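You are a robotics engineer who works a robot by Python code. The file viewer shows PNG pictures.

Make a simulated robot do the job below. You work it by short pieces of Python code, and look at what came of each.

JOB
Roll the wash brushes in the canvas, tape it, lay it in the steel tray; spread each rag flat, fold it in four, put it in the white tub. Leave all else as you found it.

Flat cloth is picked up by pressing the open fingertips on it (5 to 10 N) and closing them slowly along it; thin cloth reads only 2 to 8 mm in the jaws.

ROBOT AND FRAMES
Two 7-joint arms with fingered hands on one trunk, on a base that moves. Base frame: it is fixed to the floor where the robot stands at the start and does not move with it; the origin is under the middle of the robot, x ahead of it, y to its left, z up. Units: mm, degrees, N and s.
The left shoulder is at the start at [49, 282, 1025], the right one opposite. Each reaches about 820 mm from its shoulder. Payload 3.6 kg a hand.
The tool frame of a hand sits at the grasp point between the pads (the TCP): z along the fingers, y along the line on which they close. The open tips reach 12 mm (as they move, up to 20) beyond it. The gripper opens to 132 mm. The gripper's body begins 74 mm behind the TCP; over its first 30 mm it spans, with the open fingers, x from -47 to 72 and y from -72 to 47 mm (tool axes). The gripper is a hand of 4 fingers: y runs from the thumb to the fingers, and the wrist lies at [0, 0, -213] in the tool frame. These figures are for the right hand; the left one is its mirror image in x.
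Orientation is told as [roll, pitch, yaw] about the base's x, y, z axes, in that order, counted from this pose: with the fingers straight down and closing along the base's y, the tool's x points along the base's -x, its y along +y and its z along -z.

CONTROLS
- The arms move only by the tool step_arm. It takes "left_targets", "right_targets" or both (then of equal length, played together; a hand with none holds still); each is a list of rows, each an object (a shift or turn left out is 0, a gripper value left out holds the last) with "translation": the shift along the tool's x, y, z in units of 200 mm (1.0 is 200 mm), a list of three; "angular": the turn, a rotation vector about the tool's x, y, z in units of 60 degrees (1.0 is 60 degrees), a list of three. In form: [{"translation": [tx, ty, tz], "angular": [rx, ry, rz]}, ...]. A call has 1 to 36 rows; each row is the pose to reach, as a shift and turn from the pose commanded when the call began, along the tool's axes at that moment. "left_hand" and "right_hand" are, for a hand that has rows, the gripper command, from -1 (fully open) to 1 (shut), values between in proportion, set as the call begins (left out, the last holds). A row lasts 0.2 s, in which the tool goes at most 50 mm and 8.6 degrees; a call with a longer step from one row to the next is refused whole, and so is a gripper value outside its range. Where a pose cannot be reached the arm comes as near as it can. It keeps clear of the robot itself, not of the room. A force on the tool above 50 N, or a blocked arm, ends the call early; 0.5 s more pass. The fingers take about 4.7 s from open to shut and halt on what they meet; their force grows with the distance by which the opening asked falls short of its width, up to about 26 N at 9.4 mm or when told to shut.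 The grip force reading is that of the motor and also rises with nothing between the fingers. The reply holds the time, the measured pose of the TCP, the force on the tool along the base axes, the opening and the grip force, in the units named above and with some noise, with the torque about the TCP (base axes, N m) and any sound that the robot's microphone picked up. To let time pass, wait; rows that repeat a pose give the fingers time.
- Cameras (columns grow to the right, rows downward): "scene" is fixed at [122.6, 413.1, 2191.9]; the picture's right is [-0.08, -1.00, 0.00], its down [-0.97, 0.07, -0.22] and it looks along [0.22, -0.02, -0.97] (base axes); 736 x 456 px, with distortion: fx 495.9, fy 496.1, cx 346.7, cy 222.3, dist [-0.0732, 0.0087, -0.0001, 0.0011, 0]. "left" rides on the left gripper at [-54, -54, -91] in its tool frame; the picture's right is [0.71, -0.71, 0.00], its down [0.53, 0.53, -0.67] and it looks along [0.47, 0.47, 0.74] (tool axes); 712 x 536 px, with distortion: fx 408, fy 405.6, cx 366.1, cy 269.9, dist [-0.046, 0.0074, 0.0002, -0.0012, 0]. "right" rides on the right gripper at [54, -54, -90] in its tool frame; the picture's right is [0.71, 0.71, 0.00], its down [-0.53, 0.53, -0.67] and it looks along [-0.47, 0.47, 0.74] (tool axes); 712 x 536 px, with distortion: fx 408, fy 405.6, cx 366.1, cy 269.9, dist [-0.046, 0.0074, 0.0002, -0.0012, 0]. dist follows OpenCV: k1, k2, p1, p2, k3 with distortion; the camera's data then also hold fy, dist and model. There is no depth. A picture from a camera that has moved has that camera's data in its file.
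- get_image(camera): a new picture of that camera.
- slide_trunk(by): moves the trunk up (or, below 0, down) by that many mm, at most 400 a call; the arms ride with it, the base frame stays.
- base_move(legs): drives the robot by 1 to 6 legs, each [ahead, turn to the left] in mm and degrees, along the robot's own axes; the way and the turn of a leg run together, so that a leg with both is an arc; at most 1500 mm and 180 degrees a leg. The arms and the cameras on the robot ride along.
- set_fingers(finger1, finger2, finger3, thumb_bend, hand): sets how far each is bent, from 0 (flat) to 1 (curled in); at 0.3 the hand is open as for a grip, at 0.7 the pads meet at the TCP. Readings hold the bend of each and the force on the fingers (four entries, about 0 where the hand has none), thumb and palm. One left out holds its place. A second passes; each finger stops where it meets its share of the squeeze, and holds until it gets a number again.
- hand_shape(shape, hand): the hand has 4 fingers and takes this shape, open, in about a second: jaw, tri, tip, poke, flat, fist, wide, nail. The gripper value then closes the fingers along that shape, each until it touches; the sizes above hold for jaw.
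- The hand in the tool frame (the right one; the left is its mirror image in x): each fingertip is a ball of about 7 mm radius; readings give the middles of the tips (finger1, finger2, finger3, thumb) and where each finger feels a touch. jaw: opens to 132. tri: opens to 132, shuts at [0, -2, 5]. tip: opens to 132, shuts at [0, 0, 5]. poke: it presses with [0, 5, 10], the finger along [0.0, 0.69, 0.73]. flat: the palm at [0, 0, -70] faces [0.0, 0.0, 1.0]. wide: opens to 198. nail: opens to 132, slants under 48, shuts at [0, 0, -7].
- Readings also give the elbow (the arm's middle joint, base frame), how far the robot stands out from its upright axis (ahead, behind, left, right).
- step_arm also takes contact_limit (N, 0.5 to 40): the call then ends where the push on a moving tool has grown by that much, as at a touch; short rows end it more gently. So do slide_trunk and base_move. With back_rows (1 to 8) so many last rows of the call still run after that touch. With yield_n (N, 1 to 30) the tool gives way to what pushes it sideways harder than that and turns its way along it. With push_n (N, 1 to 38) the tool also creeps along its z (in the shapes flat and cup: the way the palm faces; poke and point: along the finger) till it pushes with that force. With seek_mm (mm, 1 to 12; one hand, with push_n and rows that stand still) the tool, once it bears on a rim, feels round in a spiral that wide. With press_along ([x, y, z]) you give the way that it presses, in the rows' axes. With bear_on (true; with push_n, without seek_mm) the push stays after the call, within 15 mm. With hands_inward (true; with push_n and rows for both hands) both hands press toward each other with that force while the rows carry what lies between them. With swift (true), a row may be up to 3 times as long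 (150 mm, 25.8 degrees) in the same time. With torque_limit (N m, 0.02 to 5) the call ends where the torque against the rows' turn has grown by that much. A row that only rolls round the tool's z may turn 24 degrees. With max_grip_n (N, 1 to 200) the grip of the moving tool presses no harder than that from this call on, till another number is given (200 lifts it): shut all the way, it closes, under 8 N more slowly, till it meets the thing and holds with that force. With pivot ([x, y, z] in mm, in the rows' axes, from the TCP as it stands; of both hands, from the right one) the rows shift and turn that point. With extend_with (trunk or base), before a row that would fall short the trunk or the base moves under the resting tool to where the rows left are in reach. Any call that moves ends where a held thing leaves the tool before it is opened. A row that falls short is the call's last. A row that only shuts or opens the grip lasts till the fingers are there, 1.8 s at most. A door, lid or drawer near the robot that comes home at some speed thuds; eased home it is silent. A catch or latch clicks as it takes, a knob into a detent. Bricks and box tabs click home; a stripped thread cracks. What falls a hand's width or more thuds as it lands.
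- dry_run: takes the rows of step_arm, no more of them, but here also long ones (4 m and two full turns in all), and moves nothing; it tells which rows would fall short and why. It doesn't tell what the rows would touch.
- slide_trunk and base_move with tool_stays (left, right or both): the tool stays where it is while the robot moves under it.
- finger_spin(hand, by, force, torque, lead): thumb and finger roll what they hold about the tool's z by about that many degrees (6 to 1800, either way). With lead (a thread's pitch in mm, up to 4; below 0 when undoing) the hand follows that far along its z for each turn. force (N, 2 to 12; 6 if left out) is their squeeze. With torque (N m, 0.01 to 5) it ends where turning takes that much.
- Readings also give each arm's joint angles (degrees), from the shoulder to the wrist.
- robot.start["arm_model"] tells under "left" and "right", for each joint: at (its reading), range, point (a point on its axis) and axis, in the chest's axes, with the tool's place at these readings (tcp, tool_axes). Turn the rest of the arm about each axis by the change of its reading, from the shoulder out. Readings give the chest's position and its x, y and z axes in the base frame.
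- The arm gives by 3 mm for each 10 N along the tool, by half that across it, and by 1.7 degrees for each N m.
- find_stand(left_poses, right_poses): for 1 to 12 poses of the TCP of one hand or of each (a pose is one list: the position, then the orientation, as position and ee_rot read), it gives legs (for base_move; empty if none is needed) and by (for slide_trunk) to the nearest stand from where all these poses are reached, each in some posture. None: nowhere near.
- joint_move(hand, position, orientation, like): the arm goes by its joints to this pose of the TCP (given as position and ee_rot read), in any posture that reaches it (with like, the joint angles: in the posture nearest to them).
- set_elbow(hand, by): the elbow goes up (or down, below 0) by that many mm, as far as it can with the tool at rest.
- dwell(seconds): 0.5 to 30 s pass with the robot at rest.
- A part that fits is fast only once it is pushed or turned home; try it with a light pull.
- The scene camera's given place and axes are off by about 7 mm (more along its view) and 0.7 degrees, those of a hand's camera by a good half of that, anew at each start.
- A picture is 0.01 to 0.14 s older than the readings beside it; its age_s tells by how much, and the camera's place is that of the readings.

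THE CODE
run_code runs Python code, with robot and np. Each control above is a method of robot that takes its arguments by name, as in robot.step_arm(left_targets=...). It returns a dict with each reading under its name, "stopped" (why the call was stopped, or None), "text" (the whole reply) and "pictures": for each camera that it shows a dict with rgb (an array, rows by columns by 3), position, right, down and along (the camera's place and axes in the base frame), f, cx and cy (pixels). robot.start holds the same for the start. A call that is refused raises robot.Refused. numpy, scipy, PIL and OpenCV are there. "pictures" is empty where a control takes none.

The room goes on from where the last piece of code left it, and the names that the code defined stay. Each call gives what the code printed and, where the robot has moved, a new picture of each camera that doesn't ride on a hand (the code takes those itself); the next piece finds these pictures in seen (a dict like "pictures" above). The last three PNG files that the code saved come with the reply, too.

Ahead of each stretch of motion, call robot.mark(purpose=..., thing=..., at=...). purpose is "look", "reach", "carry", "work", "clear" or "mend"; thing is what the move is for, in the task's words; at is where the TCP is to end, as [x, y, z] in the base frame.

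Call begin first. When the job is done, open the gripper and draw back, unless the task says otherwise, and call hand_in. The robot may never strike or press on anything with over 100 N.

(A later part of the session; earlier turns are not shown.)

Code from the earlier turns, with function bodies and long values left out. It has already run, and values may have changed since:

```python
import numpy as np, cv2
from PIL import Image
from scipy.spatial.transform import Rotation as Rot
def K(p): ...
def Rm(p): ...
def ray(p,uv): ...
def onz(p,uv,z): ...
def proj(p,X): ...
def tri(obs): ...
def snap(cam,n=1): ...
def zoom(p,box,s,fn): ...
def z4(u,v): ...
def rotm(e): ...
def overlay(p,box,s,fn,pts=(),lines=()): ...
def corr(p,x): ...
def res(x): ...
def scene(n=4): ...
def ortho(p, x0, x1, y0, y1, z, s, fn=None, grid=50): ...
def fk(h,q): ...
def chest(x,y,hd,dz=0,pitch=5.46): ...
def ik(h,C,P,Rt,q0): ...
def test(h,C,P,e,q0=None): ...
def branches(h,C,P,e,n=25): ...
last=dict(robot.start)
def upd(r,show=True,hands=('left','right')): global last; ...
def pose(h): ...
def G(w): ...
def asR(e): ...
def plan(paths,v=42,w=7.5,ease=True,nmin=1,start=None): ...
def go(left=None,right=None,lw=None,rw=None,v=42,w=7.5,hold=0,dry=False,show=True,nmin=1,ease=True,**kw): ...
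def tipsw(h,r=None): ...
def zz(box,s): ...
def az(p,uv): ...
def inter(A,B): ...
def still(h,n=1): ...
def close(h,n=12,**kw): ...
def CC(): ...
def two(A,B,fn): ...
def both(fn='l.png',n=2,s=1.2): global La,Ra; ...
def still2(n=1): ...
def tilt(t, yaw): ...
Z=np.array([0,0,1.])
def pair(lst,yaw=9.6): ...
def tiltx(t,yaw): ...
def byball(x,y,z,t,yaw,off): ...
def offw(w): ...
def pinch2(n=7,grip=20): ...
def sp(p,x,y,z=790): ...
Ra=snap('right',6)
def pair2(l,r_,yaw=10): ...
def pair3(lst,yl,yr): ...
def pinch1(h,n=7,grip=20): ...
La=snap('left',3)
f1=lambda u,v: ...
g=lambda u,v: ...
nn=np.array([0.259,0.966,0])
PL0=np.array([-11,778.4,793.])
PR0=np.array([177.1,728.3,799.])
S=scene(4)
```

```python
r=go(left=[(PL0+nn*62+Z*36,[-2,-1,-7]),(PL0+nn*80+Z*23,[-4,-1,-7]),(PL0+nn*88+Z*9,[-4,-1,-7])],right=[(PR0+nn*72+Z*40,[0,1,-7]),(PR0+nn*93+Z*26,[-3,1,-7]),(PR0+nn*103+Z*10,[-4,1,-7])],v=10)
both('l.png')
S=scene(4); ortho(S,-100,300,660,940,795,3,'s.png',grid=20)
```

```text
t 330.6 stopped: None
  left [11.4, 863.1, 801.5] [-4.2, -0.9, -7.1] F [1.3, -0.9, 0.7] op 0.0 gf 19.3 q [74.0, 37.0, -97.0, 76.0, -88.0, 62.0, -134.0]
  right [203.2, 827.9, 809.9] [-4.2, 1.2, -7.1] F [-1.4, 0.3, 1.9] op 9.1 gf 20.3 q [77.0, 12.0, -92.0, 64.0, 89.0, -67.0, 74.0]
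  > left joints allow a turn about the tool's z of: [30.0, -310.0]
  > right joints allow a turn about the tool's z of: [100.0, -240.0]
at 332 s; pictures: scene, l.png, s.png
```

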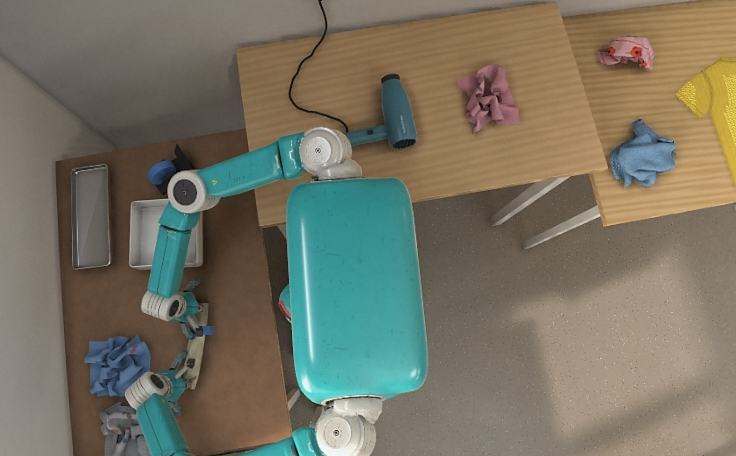

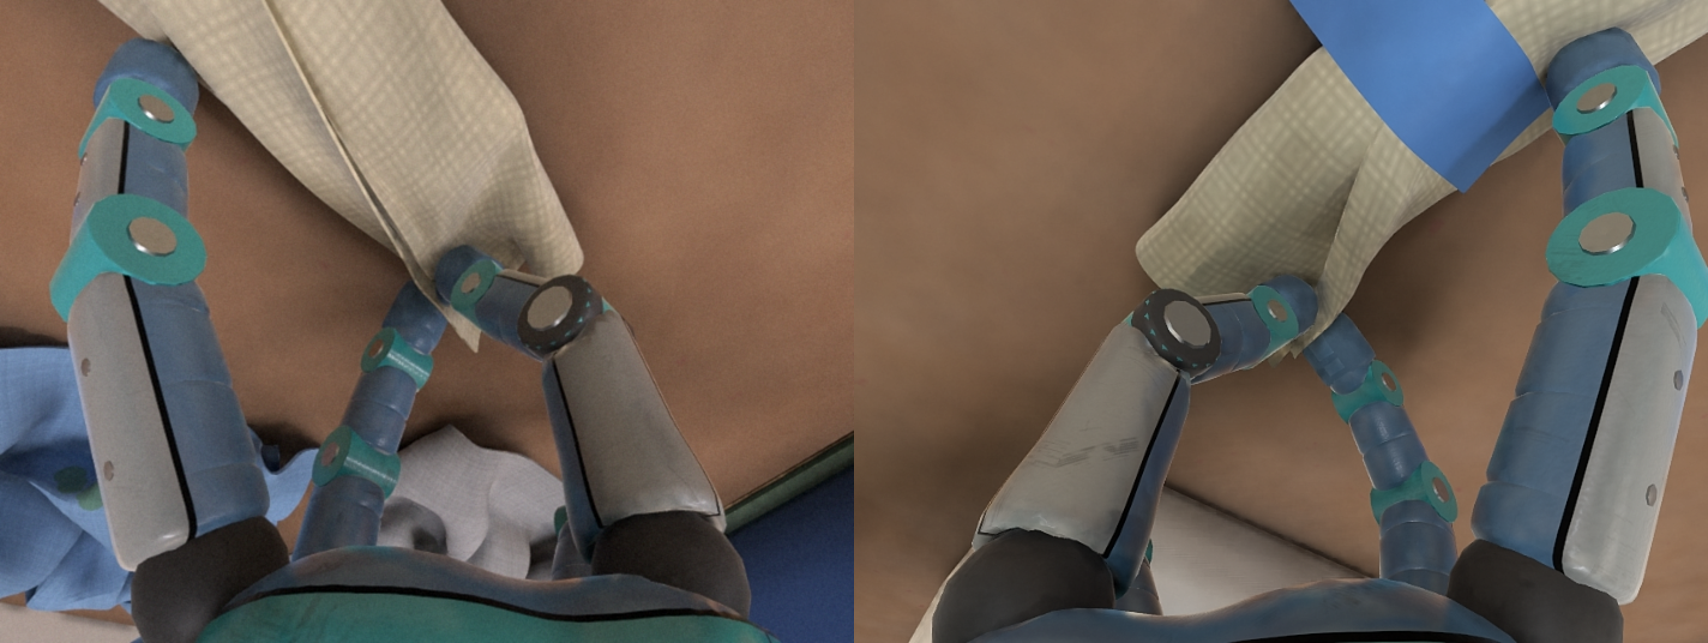

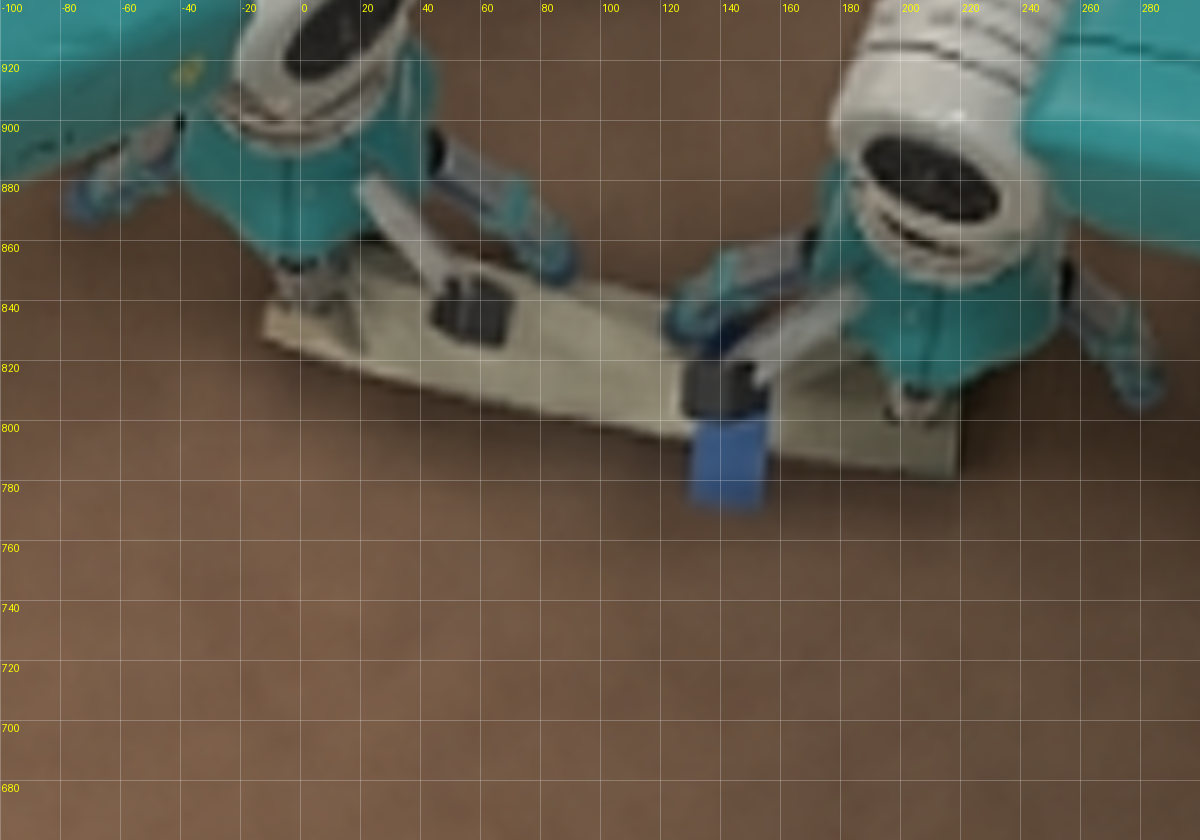

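```python
r=go(left=[(PL0+nn*98+Z*5,[-4,-1,-7])],right=[(PR0+nn*118+Z*6,[-4,1,-7])],v=6)
Ra=snap('right',2); R1=Ra
robot.mark(purpose='work',thing='tape strip: press it down on the roll',at=[145,805,815])
r=upd(robot.step_arm(**still('right',1),right_hand=G(22)),hands=('right',))
P,Rr=pose('right')
r=go(right=[(P+[1,0,24],None),([185,825,850],[0,0,-8])],v=14)
both('l.png')
S=scene(4); ortho(S,-100,300,660,940,798,3,'s.png',grid=20)
```

```text
t 333.8 stopped: None
  left [14.1, 872.8, 797.6] [-4.1, -0.8, -7.1] F [0.3, -0.4, 0.8] op 0.0 gf 20.3 q [74.0, 35.0, -96.0, 72.0, -88.0, 62.0, -136.0]
  right [207.7, 841.6, 803.8] [-4.2, 0.9, -6.9] F [-0.6, 0.3, 0.5] op 9.1 gf 20.3 q [76.0, 10.0, -91.0, 59.0, 89.0, -68.0, 70.0]
  > left joints allow a turn about the tool's z of: [30.0, -310.0]
  > right joints allow a turn about the tool's z of: [100.0, -240.0]
t 334.9 stopped: None
  right [207.8, 841.8, 803.8] [-4.1, 0.9, -6.9] F [-0.3, 0.3, 0.1] op 22.4 gf 0.0 q [76.0, 10.0, -91.0, 59.0, 89.0, -68.0, 70.0]
  > right joints allow a turn about the tool's z of: [100.0, -240.0]
t 336.5 stopped: None
  right [185.1, 825.1, 849.9] [0.1, 0.0, -7.9] F [-0.1, 0.3, -0.3] op 22.8 gf 0.2 q [83.0, 12.0, -92.0, 70.0, 87.0, -70.0, 83.0]
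  > right joints allow a turn about the tool's z of: [90.0, -250.0]
at 337 s; pictures: scene, l.png, s.png
```

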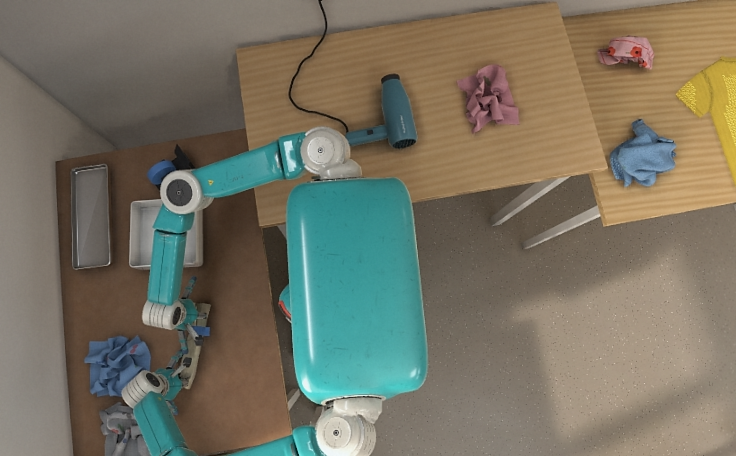

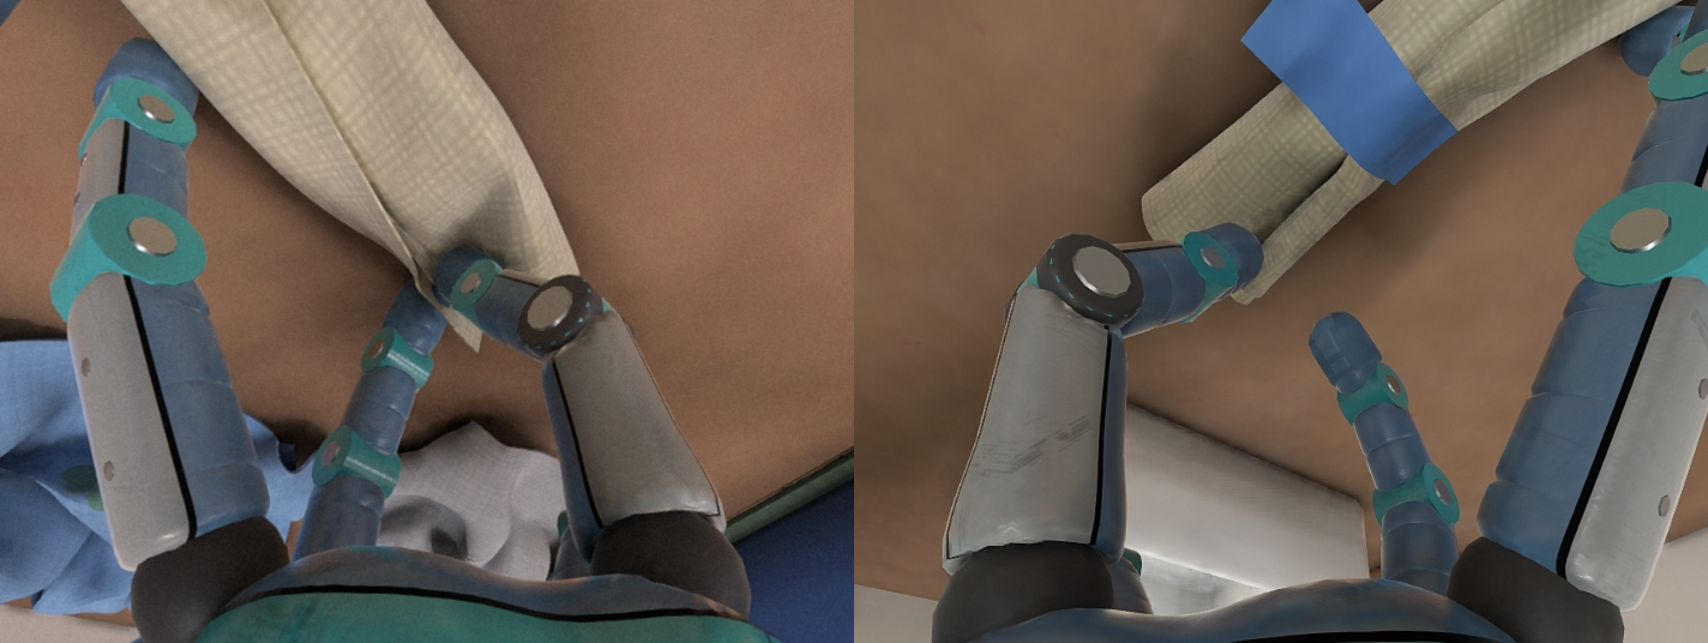

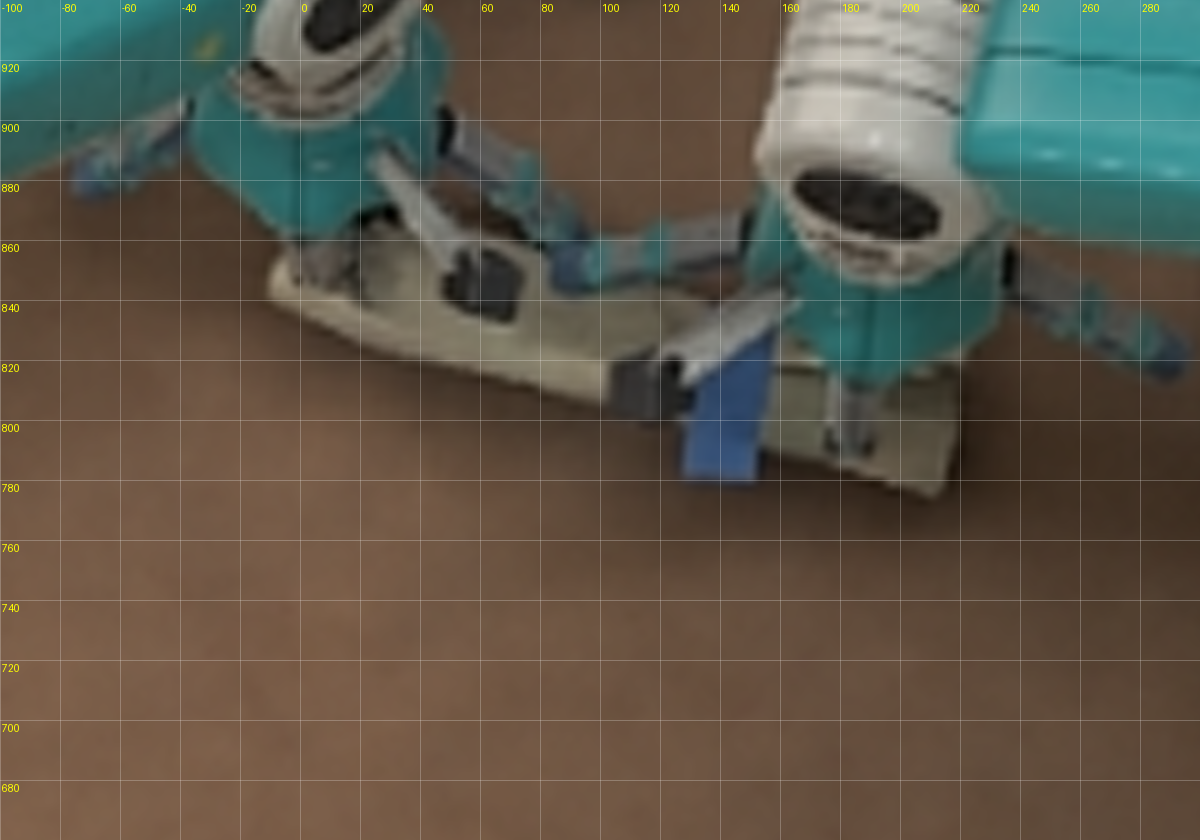

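```python
R1=Ra
r=go(right=[([165,815,850],[0,0,35]),([148,812,842],[0,0,78])],rw=3,v=20)
R2=snap('right',3)
two(Image.fromarray(R1['rgb']).crop((220,0,580,300)).resize((900,750),Image.BICUBIC),Image.fromarray(R2['rgb']).crop((180,0,540,300)).resize((900,750),Image.BICUBIC),'z.png')
two(ortho(R1,90,230,750,880,808,6,grid=10),ortho(R2,90,230,750,880,808,6,grid=10),'o.png')
print(tipsw('right'))
```

```text
t 339.4 stopped: None
  right [147.9, 812.3, 842.1] [0.0, 0.0, 77.8] F [0.0, 0.4, -0.2] op 2.8 gf 0.0 q [83.0, 5.0, -93.0, 64.0, 88.0, -69.0, -2.0]
  > right joints allow a turn about the tool's z of: [170.0, -170.0]
[array([127.5, 718.2, 851.9]), array([140.3, 814. , 837. ]), array([167.8, 902.1, 848.4]), array([155. , 810.1, 836.9])]
at 339 s; pictures: scene, z.png, o.png
```

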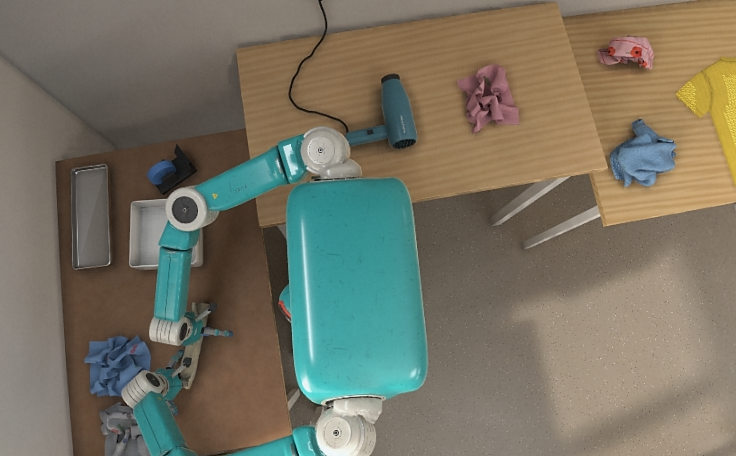

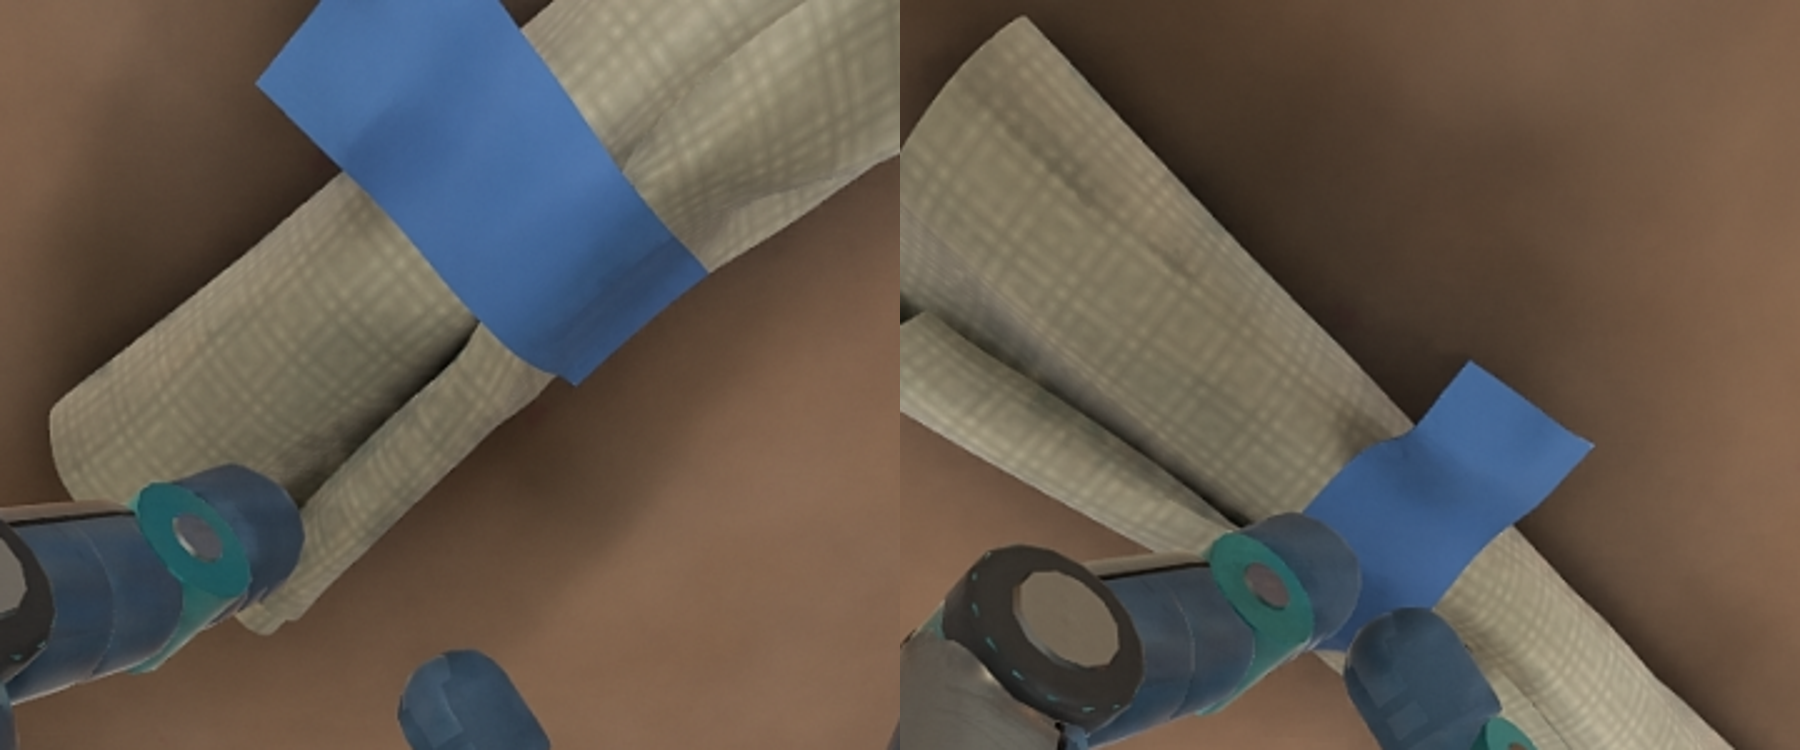

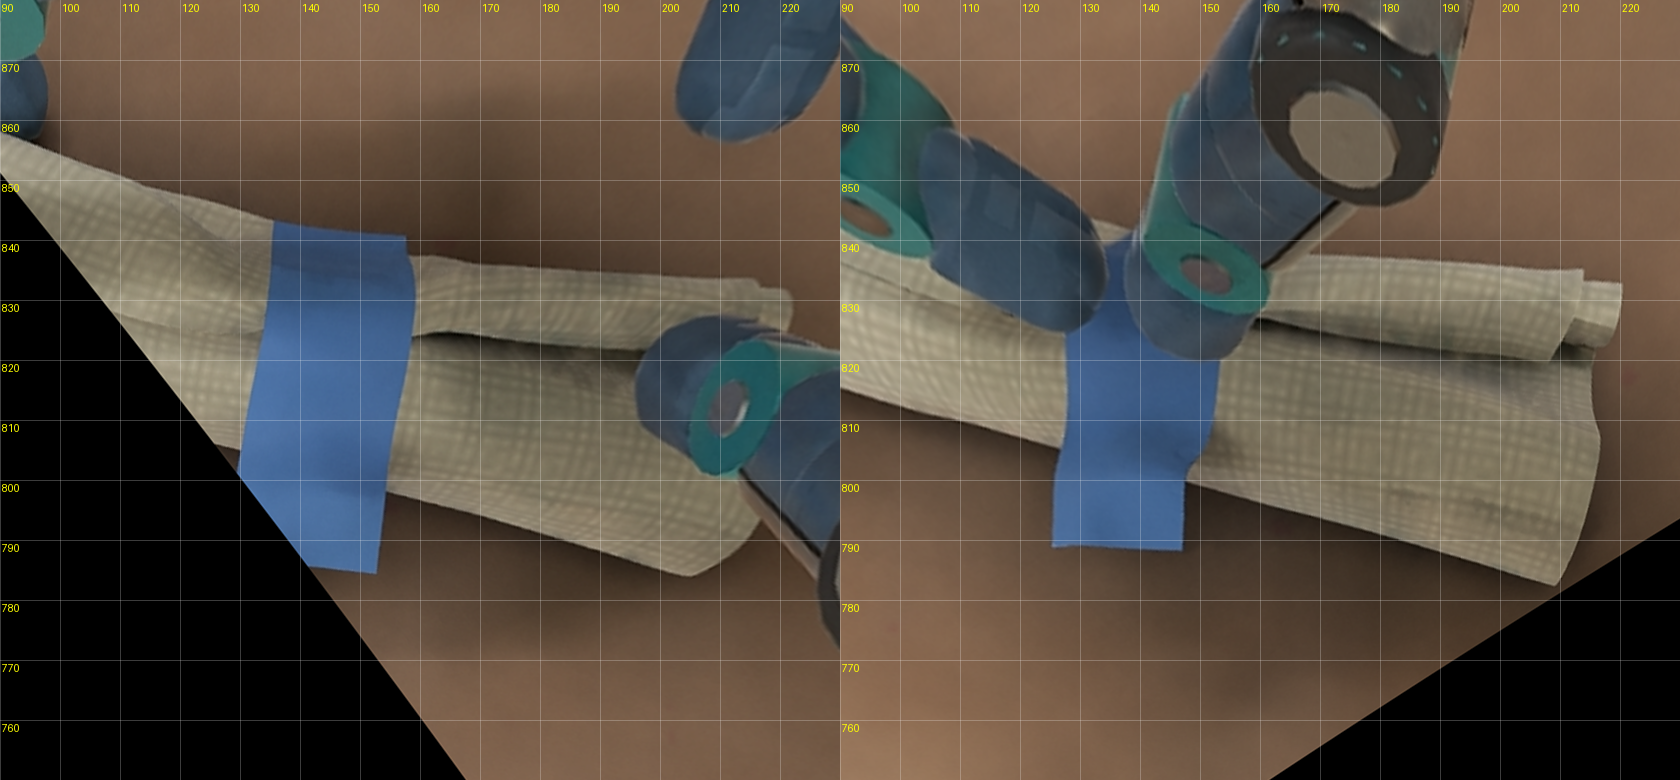

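```python
Rq=rotm([0,0,80])
r=go(right=[([142,816,829],Rq)],v=12)
r=go(right=[([142,816,806],Rq)],v=3,ease=False,contact_limit=4.5)
print(tipsw('right'))
R2=snap('right',3)
two(Image.fromarray(R2['rgb']).crop((180,40,540,340)).resize((900,750),Image.BICUBIC),ortho(R2,90,230,750,880,804,6,grid=10),'z.png')
```

```text
t 340.4 stopped: None
  right [142.7, 816.1, 829.0] [-0.1, -0.1, 80.0] F [0.0, 0.1, 0.1] op 2.8 gf 0.0 q [82.0, 2.0, -93.0, 59.0, 88.0, -69.0, -6.0]
  > right joints allow a turn about the tool's z of: [180.0, -160.0]
t 342.0 stopped: stopped in row 6 (right hand): the force on the tool changed by as much as was asked; the commanded pose now lies on the row's line, as far along as the tool got
  right [141.3, 815.5, 819.7] [-0.1, -0.1, 80.0] F [-0.1, 0.1, 1.1] op 3.1 gf 0.1 q [81.0, 1.0, -93.0, 58.0, 87.0, -68.0, -7.0]
  > right joints allow a turn about the tool's z of: [180.0, -160.0]
  > stopped in row 6 (right hand): the force on the tool changed by as much as was asked; the commanded pose now lies on the row's line, as far along as the tool got
[array([124.6, 720.6, 829.3]), array([133.6, 817. , 814.6]), array([157.8, 906. , 826.2]), array([148.5, 813.6, 814.5])]
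at 342 s; pictures: scene, z.png
```

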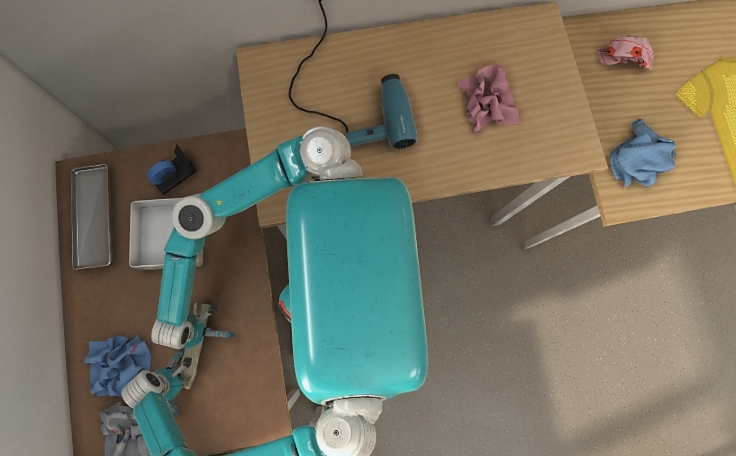

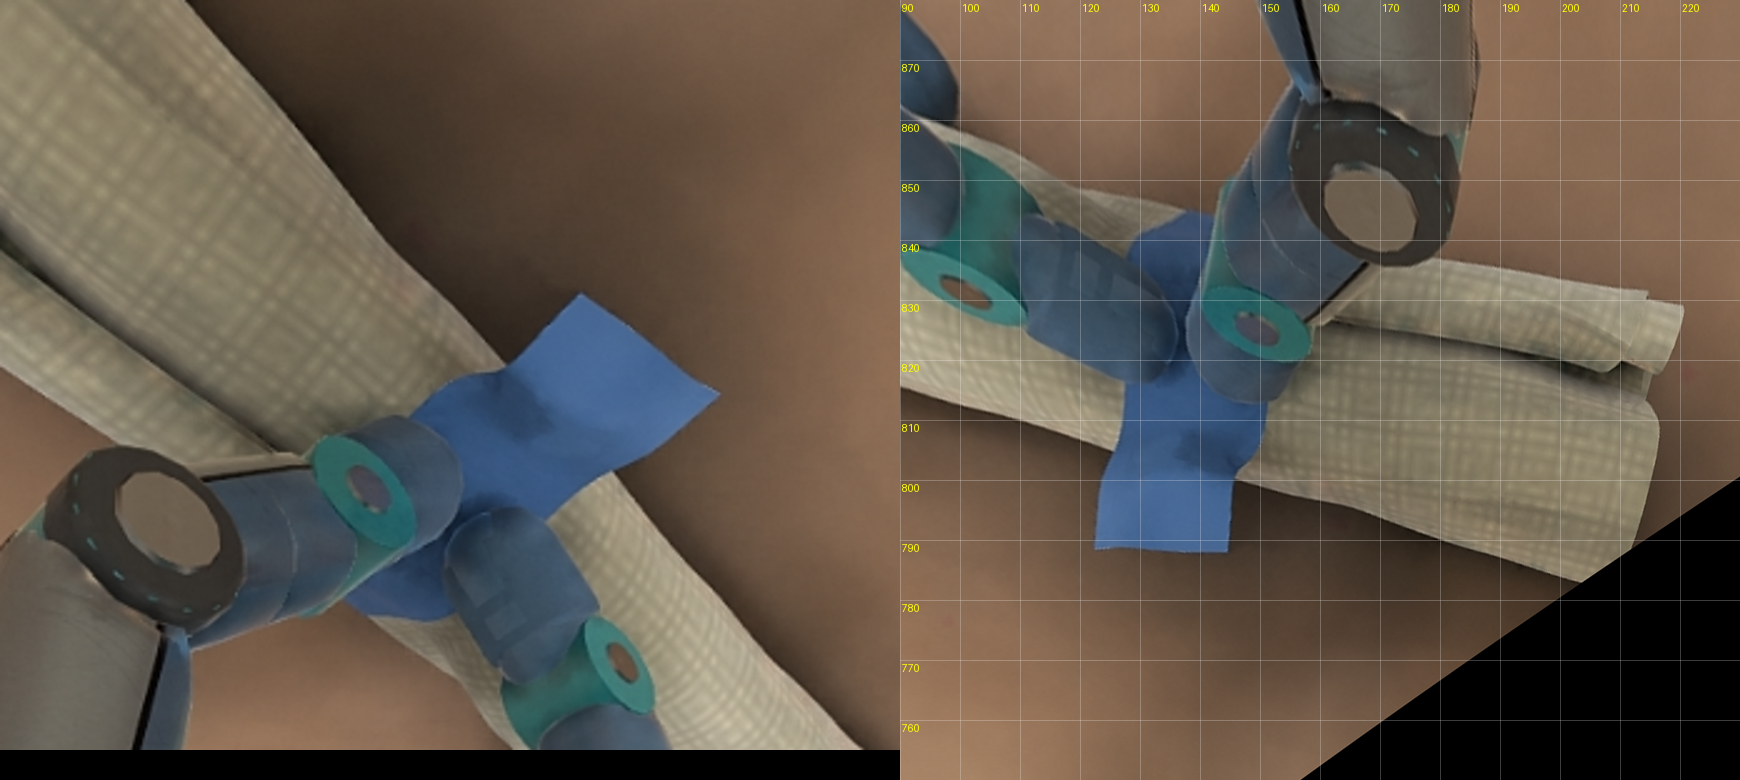

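```python
r=upd(robot.step_arm(**still('right',4),push_n=7),hands=('right',))
P,Rr=pose('right')
r=go(right=[(P+[0,-1,8],None),([140,809,P[2]+6],None),([140,809,P[2]+1],None)],v=6)
r=upd(robot.step_arm(**still('right',3),push_n=4),hands=('right',))
print(tipsw('right'))
R2=snap('right',3)
two(Image.fromarray(R2['rgb']).crop((180,40,540,340)).resize((900,750),Image.BICUBIC),ortho(R2,90,230,750,880,802,6,grid=10),'z.png')
```

```text
t 343.3 stopped: None
  right [141.0, 815.2, 818.9] [0.0, -0.1, 80.1] F [-0.9, -0.6, 8.1] op 2.4 gf 0.1 q [80.0, 1.0, -93.0, 58.0, 87.0, -68.0, -7.0]
  > right joints allow a turn about the tool's z of: [180.0, -160.0]
t 344.6 stopped: None
  right [141.1, 809.3, 817.5] [0.0, -0.1, 80.0] F [-0.1, 0.2, 1.0] op 2.8 gf 0.1 q [80.0, 2.0, -93.0, 59.0, 86.0, -68.0, -6.0]
  > right joints allow a turn about the tool's z of: [180.0, -160.0]
t 345.7 stopped: None
  right [140.8, 809.7, 816.1] [-0.1, -0.1, 80.0] F [0.2, 0.1, 2.2] op 2.4 gf 0.0 q [80.0, 1.0, -93.0, 59.0, 86.0, -68.0, -6.0]
  > right joints allow a turn about the tool's z of: [180.0, -160.0]
[array([124.1, 714.8, 825.7]), array([133.3, 811.1, 811.3]), array([157.3, 900.2, 822.6]), array([148. , 808.6, 809.5])]
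at 346 s; pictures: scene, z.png
```

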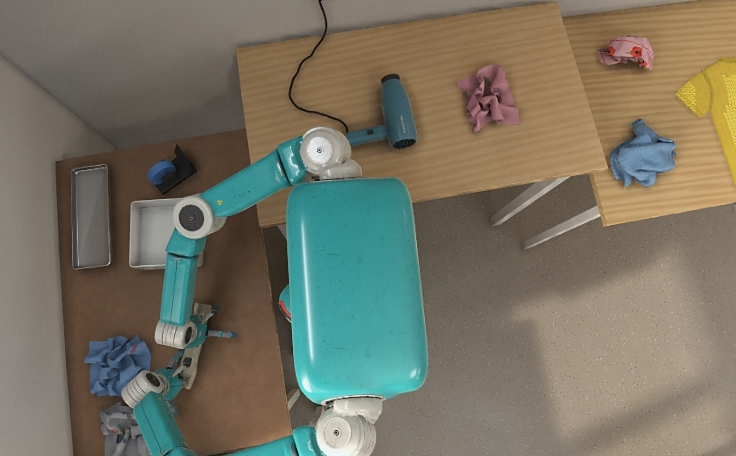

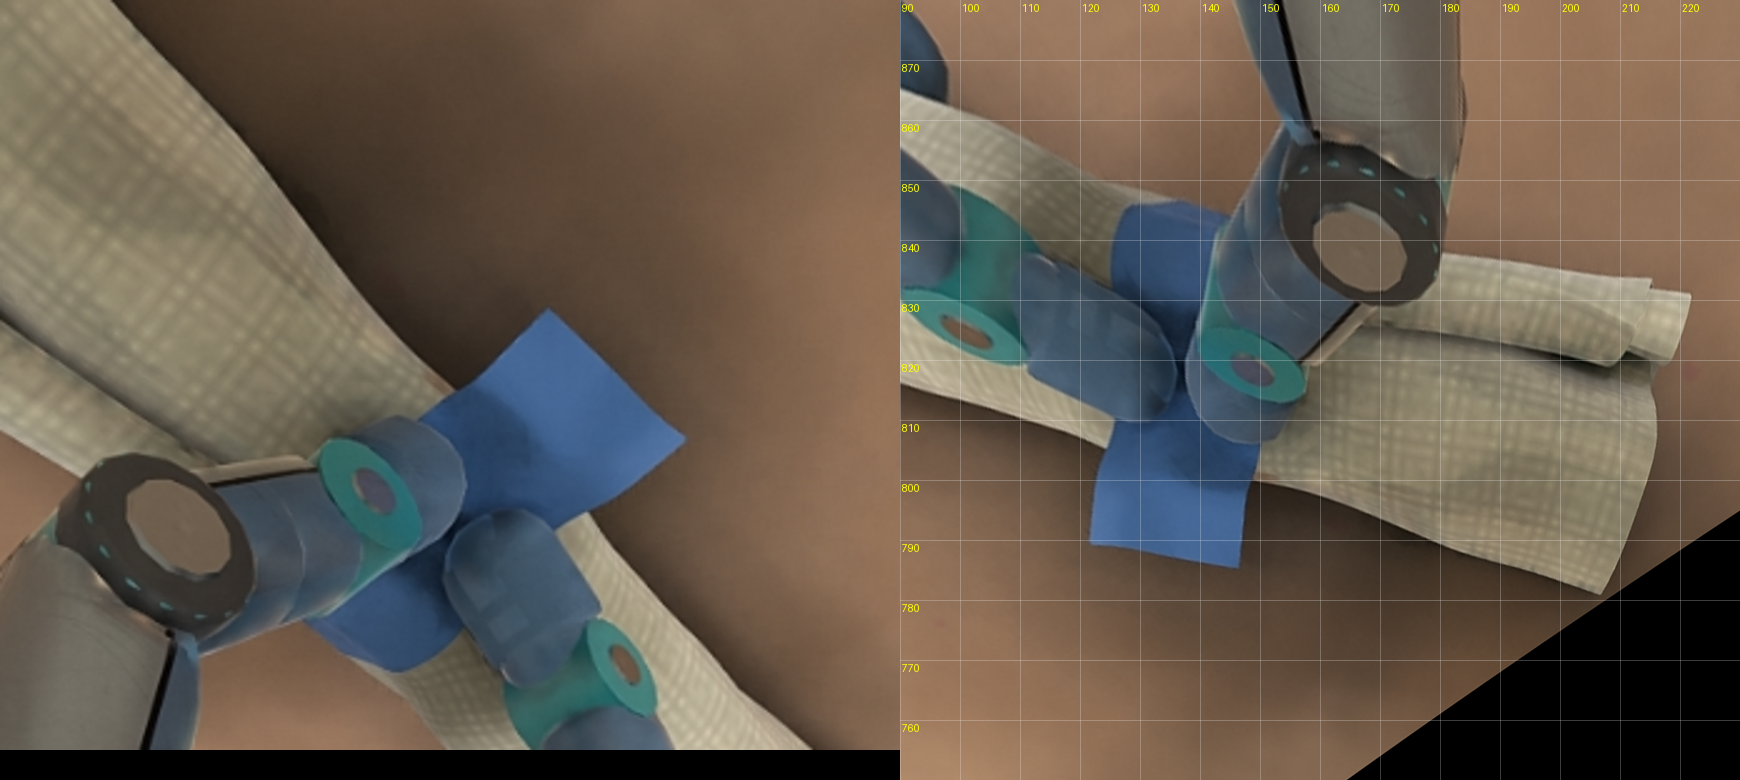

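```python
robot.mark(purpose='clear',thing='canvas roll: left hand lets go',at=[-60,870,880])
PLn,RLn=pose('left'); P,Rr=pose('right')
r=go(left=[(PLn,RLn),(PLn,RLn)],right=[(P+[0,0,14],None),([144,815,842],[0,0,60])],lw=22,rw=30,v=12)
r=go(left=[(PLn+[-1,0,26],None),([-70,860,885],[0,0,0])],right=[([144,817,848],[0,0,25]),([143,820,843],[0,0,-10])],rw=54,v=20)
both('l.png')
S=scene(4); two(ortho(S,-40,260,720,920,800,3,grid=20),ortho(Ra,60,240,750,900,802,5,grid=10),'s.png')
print(tipsw('right'))
```

```text
t 347.3 stopped: None
  left [14.1, 872.9, 797.8] [-4.1, -0.8, -7.1] F [-0.6, -0.3, 0.5] op 23.8 gf 0.0 q [74.0, 35.0, -96.0, 72.0, -88.0, 62.0, -136.0]
  right [144.6, 814.4, 841.2] [-0.1, 0.2, 60.2] F [-0.1, 0.2, 0.0] op 30.4 gf 0.1 q [82.0, 4.0, -90.0, 62.0, 86.0, -71.0, 14.0]
  > left joints allow a turn about the tool's z of: [30.0, -310.0]
  > right joints allow a turn about the tool's z of: [160.0, -180.0]
t 350.0 stopped: None
  left [-69.6, 860.2, 885.2] [-0.1, -0.2, -0.1] F [-0.3, 0.1, 0.0] op 23.8 gf 0.0 q [79.0, 57.0, -95.0, 93.0, -89.0, 64.0, -128.0]
  right [142.9, 820.2, 842.2] [0.1, 0.0, -10.0] F [-0.1, 0.4, 0.2] op 53.9 gf 0.2 q [81.0, 3.0, -89.0, 60.0, 85.0, -72.0, 83.0]
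  > left joints allow a turn about the tool's z of: [40.0, -300.0]
  > right joints allow a turn about the tool's z of: [90.0, -250.0]
[array([ 48.1, 836.9, 852. ]), array([148.6, 853.8, 837.2]), array([233.4, 803.7, 848.5]), array([136.9, 787.5, 836.9])]
at 350 s; pictures: scene, l.png, s.png
```

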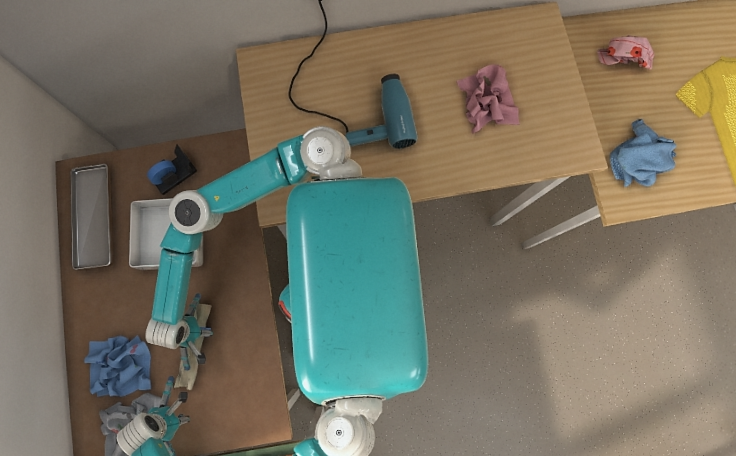

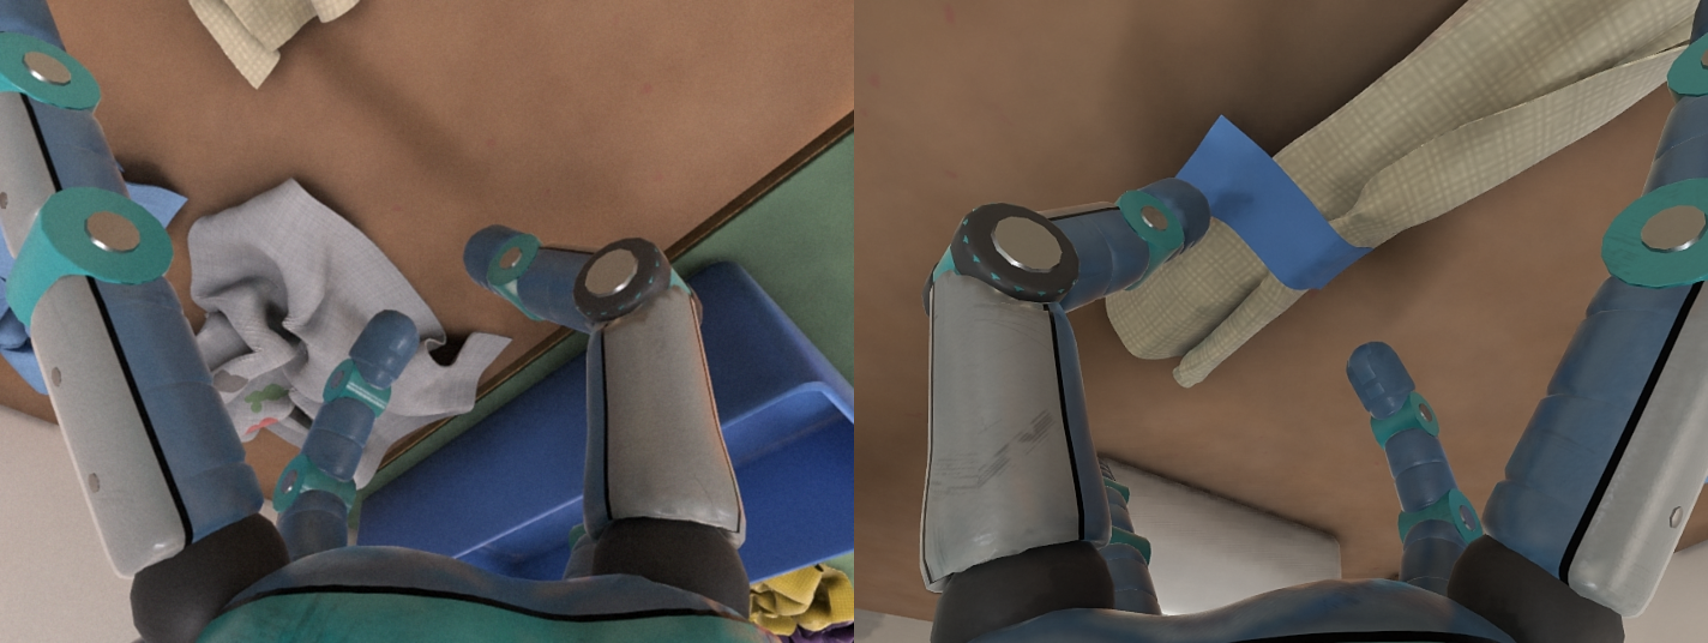

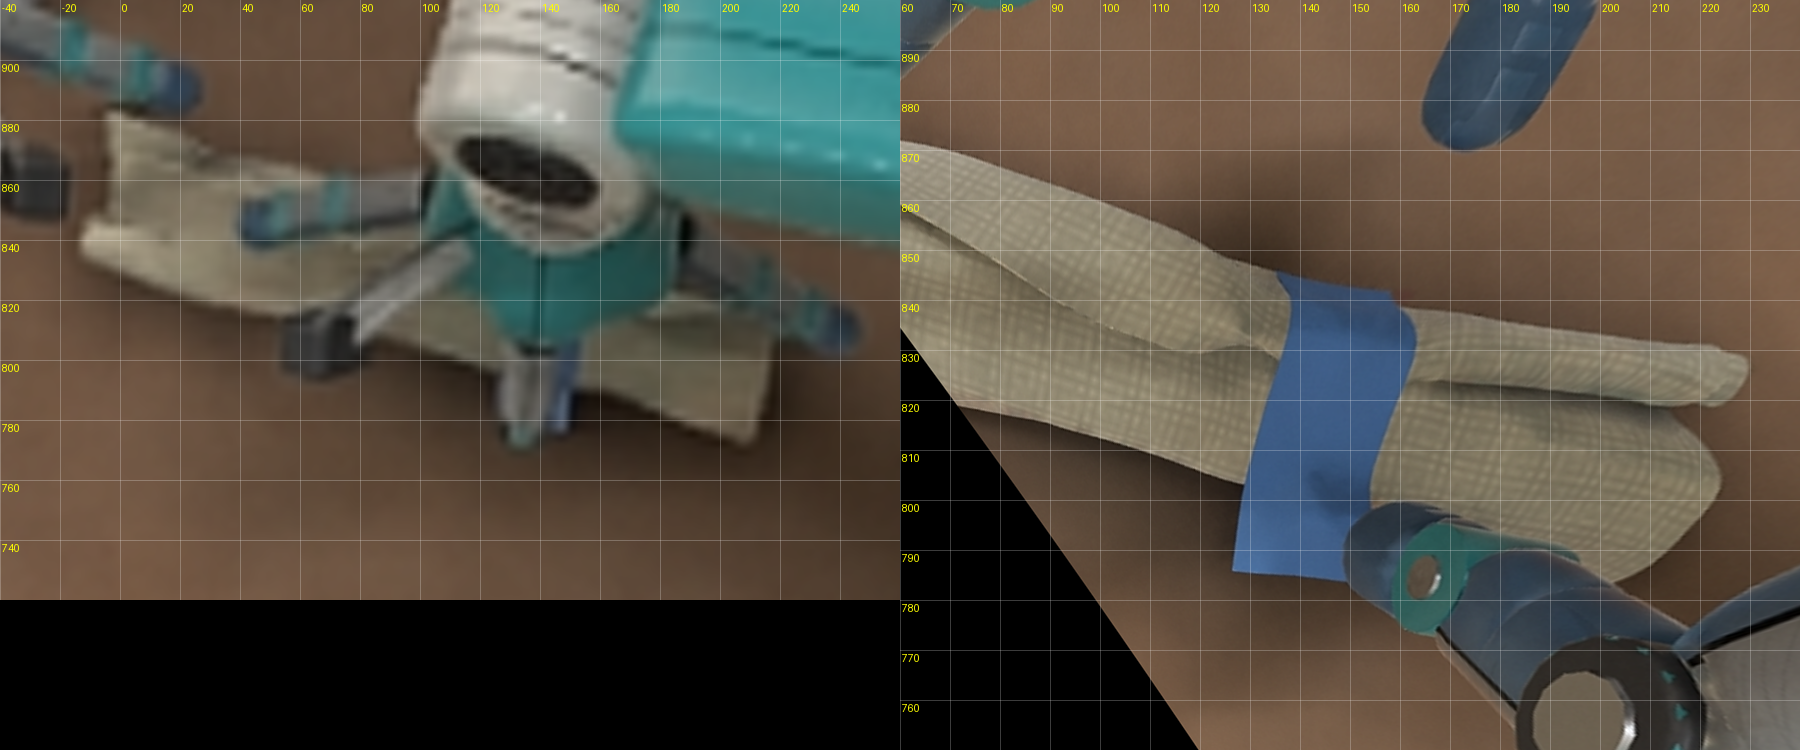

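```python
qr=np.array(last['right_joint angles'])
def CH(hd,dz):
    Rz=Rot.from_euler('z',hd,degrees=True).as_matrix(); f=(1210+dz-1024)/186.
    return np.array([202.8,379.7,0])+Rz@np.array([20-17*f,0,1210+dz]), Rz@Rot.from_euler('y',5.46-6.2*f,degrees=True).as_matrix()
for hd in (90,100,110,120):
    for dz in (0,-80,-160):
        o=[]
        for t in (0,15,25,35,45):
            q,err,el=ik('right',CH(hd,dz),np.array([505,1128,806.]),tiltx(-t,3),np.array([80,30,-95,40,90,-50,0.]))
            o.append((t,round(err),int(q[3])))
        print(hd,dz,o)
print(robot.find_stand(right_poses=[[505,1128,806,20,0,3]])['text'])
ortho(S,300,720,760,1260,800,2.2,'s.png')
```

```text
90 0 [(0, 112, 11), (15, 73, 11), (25, 50, 11), (35, 30, 11), (45, 16, 11)]
90 -80 [(0, 89, 11), (15, 47, 11), (25, 21, 11), (35, 0, 21), (45, 0, 42)]
90 -160 [(0, 73, 11), (15, 29, 11), (25, 2, 11), (35, 0, 45), (45, 0, 58)]
100 0 [(0, 74, 11), (15, 34, 11), (25, 10, 11), (35, 0, 33), (45, 0, 44)]
100 -80 [(0, 51, 11), (15, 8, 11), (25, 0, 41), (35, 0, 56), (45, 0, 65)]
100 -160 [(0, 35, 11), (15, 0, 33), (25, 0, 55), (35, 0, 68), (45, 0, 76)]
110 0 [(0, 39, 11), (15, 0, 19), (25, 0, 46), (35, 0, 58), (45, 0, 64)]
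110 -80 [(0, 16, 11), (15, 0, 48), (25, 0, 63), (35, 0, 73), (45, 0, 79)]
110 -160 [(0, 1, 11), (15, 0, 59), (25, 0, 72), (35, 0, 82), (45, 0, 89)]
120 0 [(0, 9, 11), (15, 0, 51), (25, 0, 64), (35, 0, 72), (45, 0, 75)]
120 -80 [(0, 0, 38), (15, 0, 65), (25, 0, 77), (35, 0, 85), (45, 0, 89)]
120 -160 [(0, 0, 50), (15, 0, 73), (25, 0, 84), (35, 0, 93), (45, 0, 99)]
legs: [[0.0, 26.6], [167.7, 0.0], [0.0, -26.6]]
by: -200.0
at 350 s; pictures: scene, s.png
```

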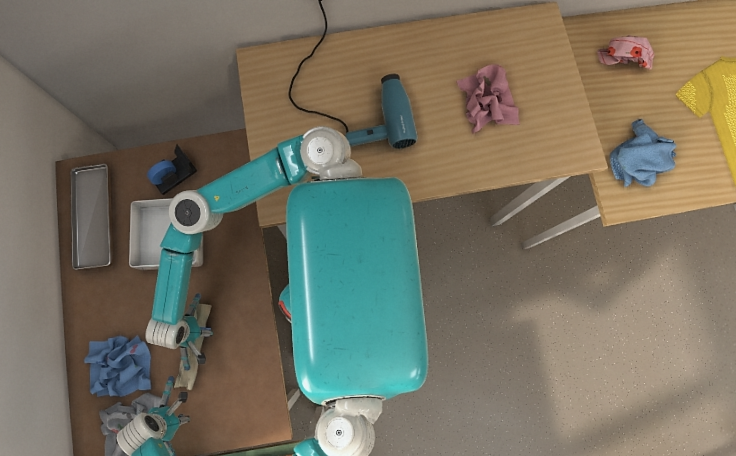

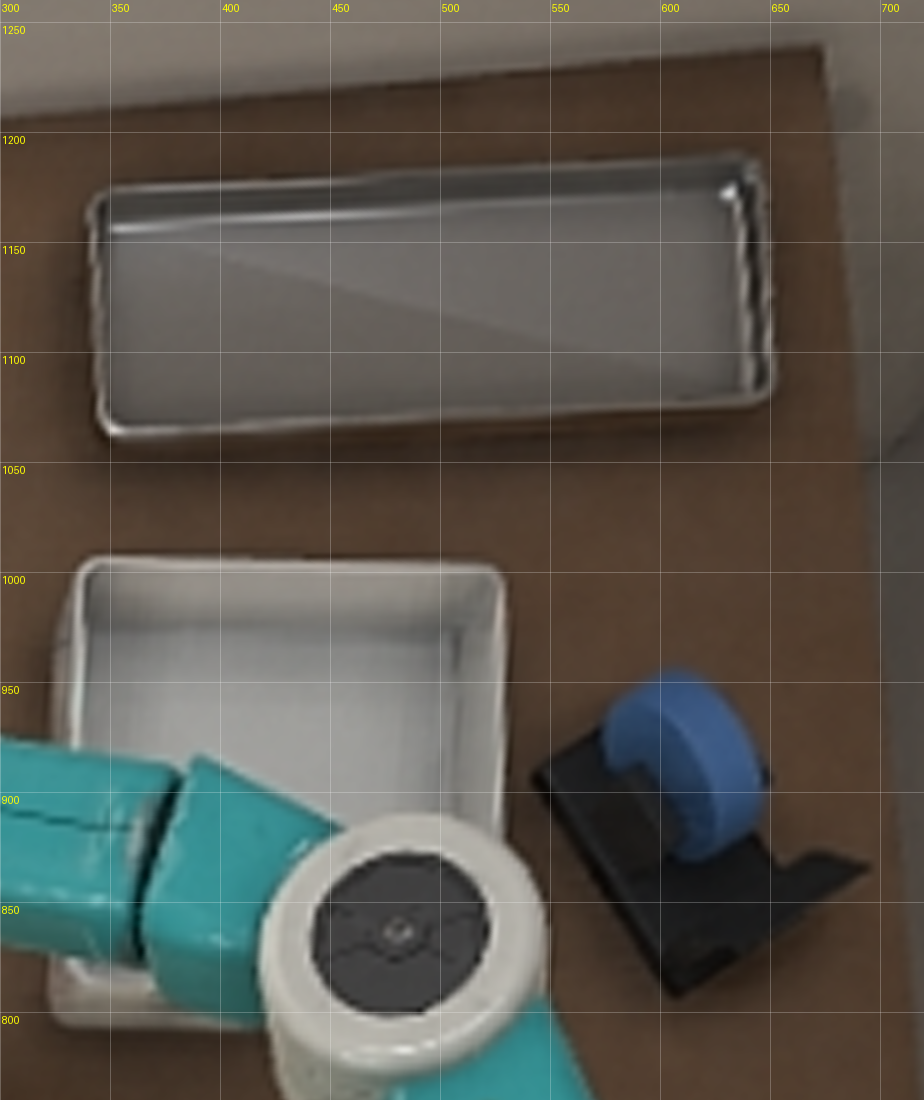

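```python
robot.mark(purpose='reach',thing='canvas roll: fold the tape tail down and grip',at=[140,824,801])
Rw3=rotm([0,0,-12]); oT=-(Rw3@np.array([0,-34,5]))
r=go(right=[(np.array([135,797,821])+oT,Rw3),(np.array([134,794,808])+oT,Rw3),(np.array([133.5,792,795.5])+oT,Rw3)],v=7)
R3=snap('right',2)
r=upd(robot.step_arm(**still('right',2),right_hand=G(8),max_grip_n=9),hands=('right',))
print(tipsw('right'),r.get('right_touch'),r['right_finger forces'])
R4=snap('right',3)
two(*[Image.fromarray(q['rgb']).crop((120,0,620,420)).resize((950,800),Image.BICUBIC) for q in (R3,R4)],'z.png')
```

```text
t 352.0 stopped: None
  right [140.0, 825.3, 801.6] [-0.1, 0.2, -11.9] F [0.2, 0.4, 1.6] op 53.9 gf 0.1 q [77.0, -2.0, -90.0, 50.0, 84.0, -69.0, 80.0]
  > right joints allow a turn about the tool's z of: [90.0, -250.0]
t 353.5 stopped: None
  right [139.8, 825.4, 802.1] [-0.1, 0.5, -11.9] F [0.2, 0.3, 2.9] op 17.1 gf 9.0 q [77.0, -1.0, -90.0, 51.0, 84.0, -68.0, 80.0]
  > right joints allow a turn about the tool's z of: [90.0, -250.0]
[array([ 46.2, 844.9, 811.5]), array([143.8, 843.2, 796.8]), array([226.5, 807.3, 803.6]), array([136.1, 808.7, 796.6])] [[95.9, -0.3, -3.8], None, [-72.1, -4.1, -17.9], [-0.2, -14.6, -0.2]] [0.4, 0.1, 1.0, 0.0, 1.1, 0.1]
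at 354 s; pictures: scene, z.png
```

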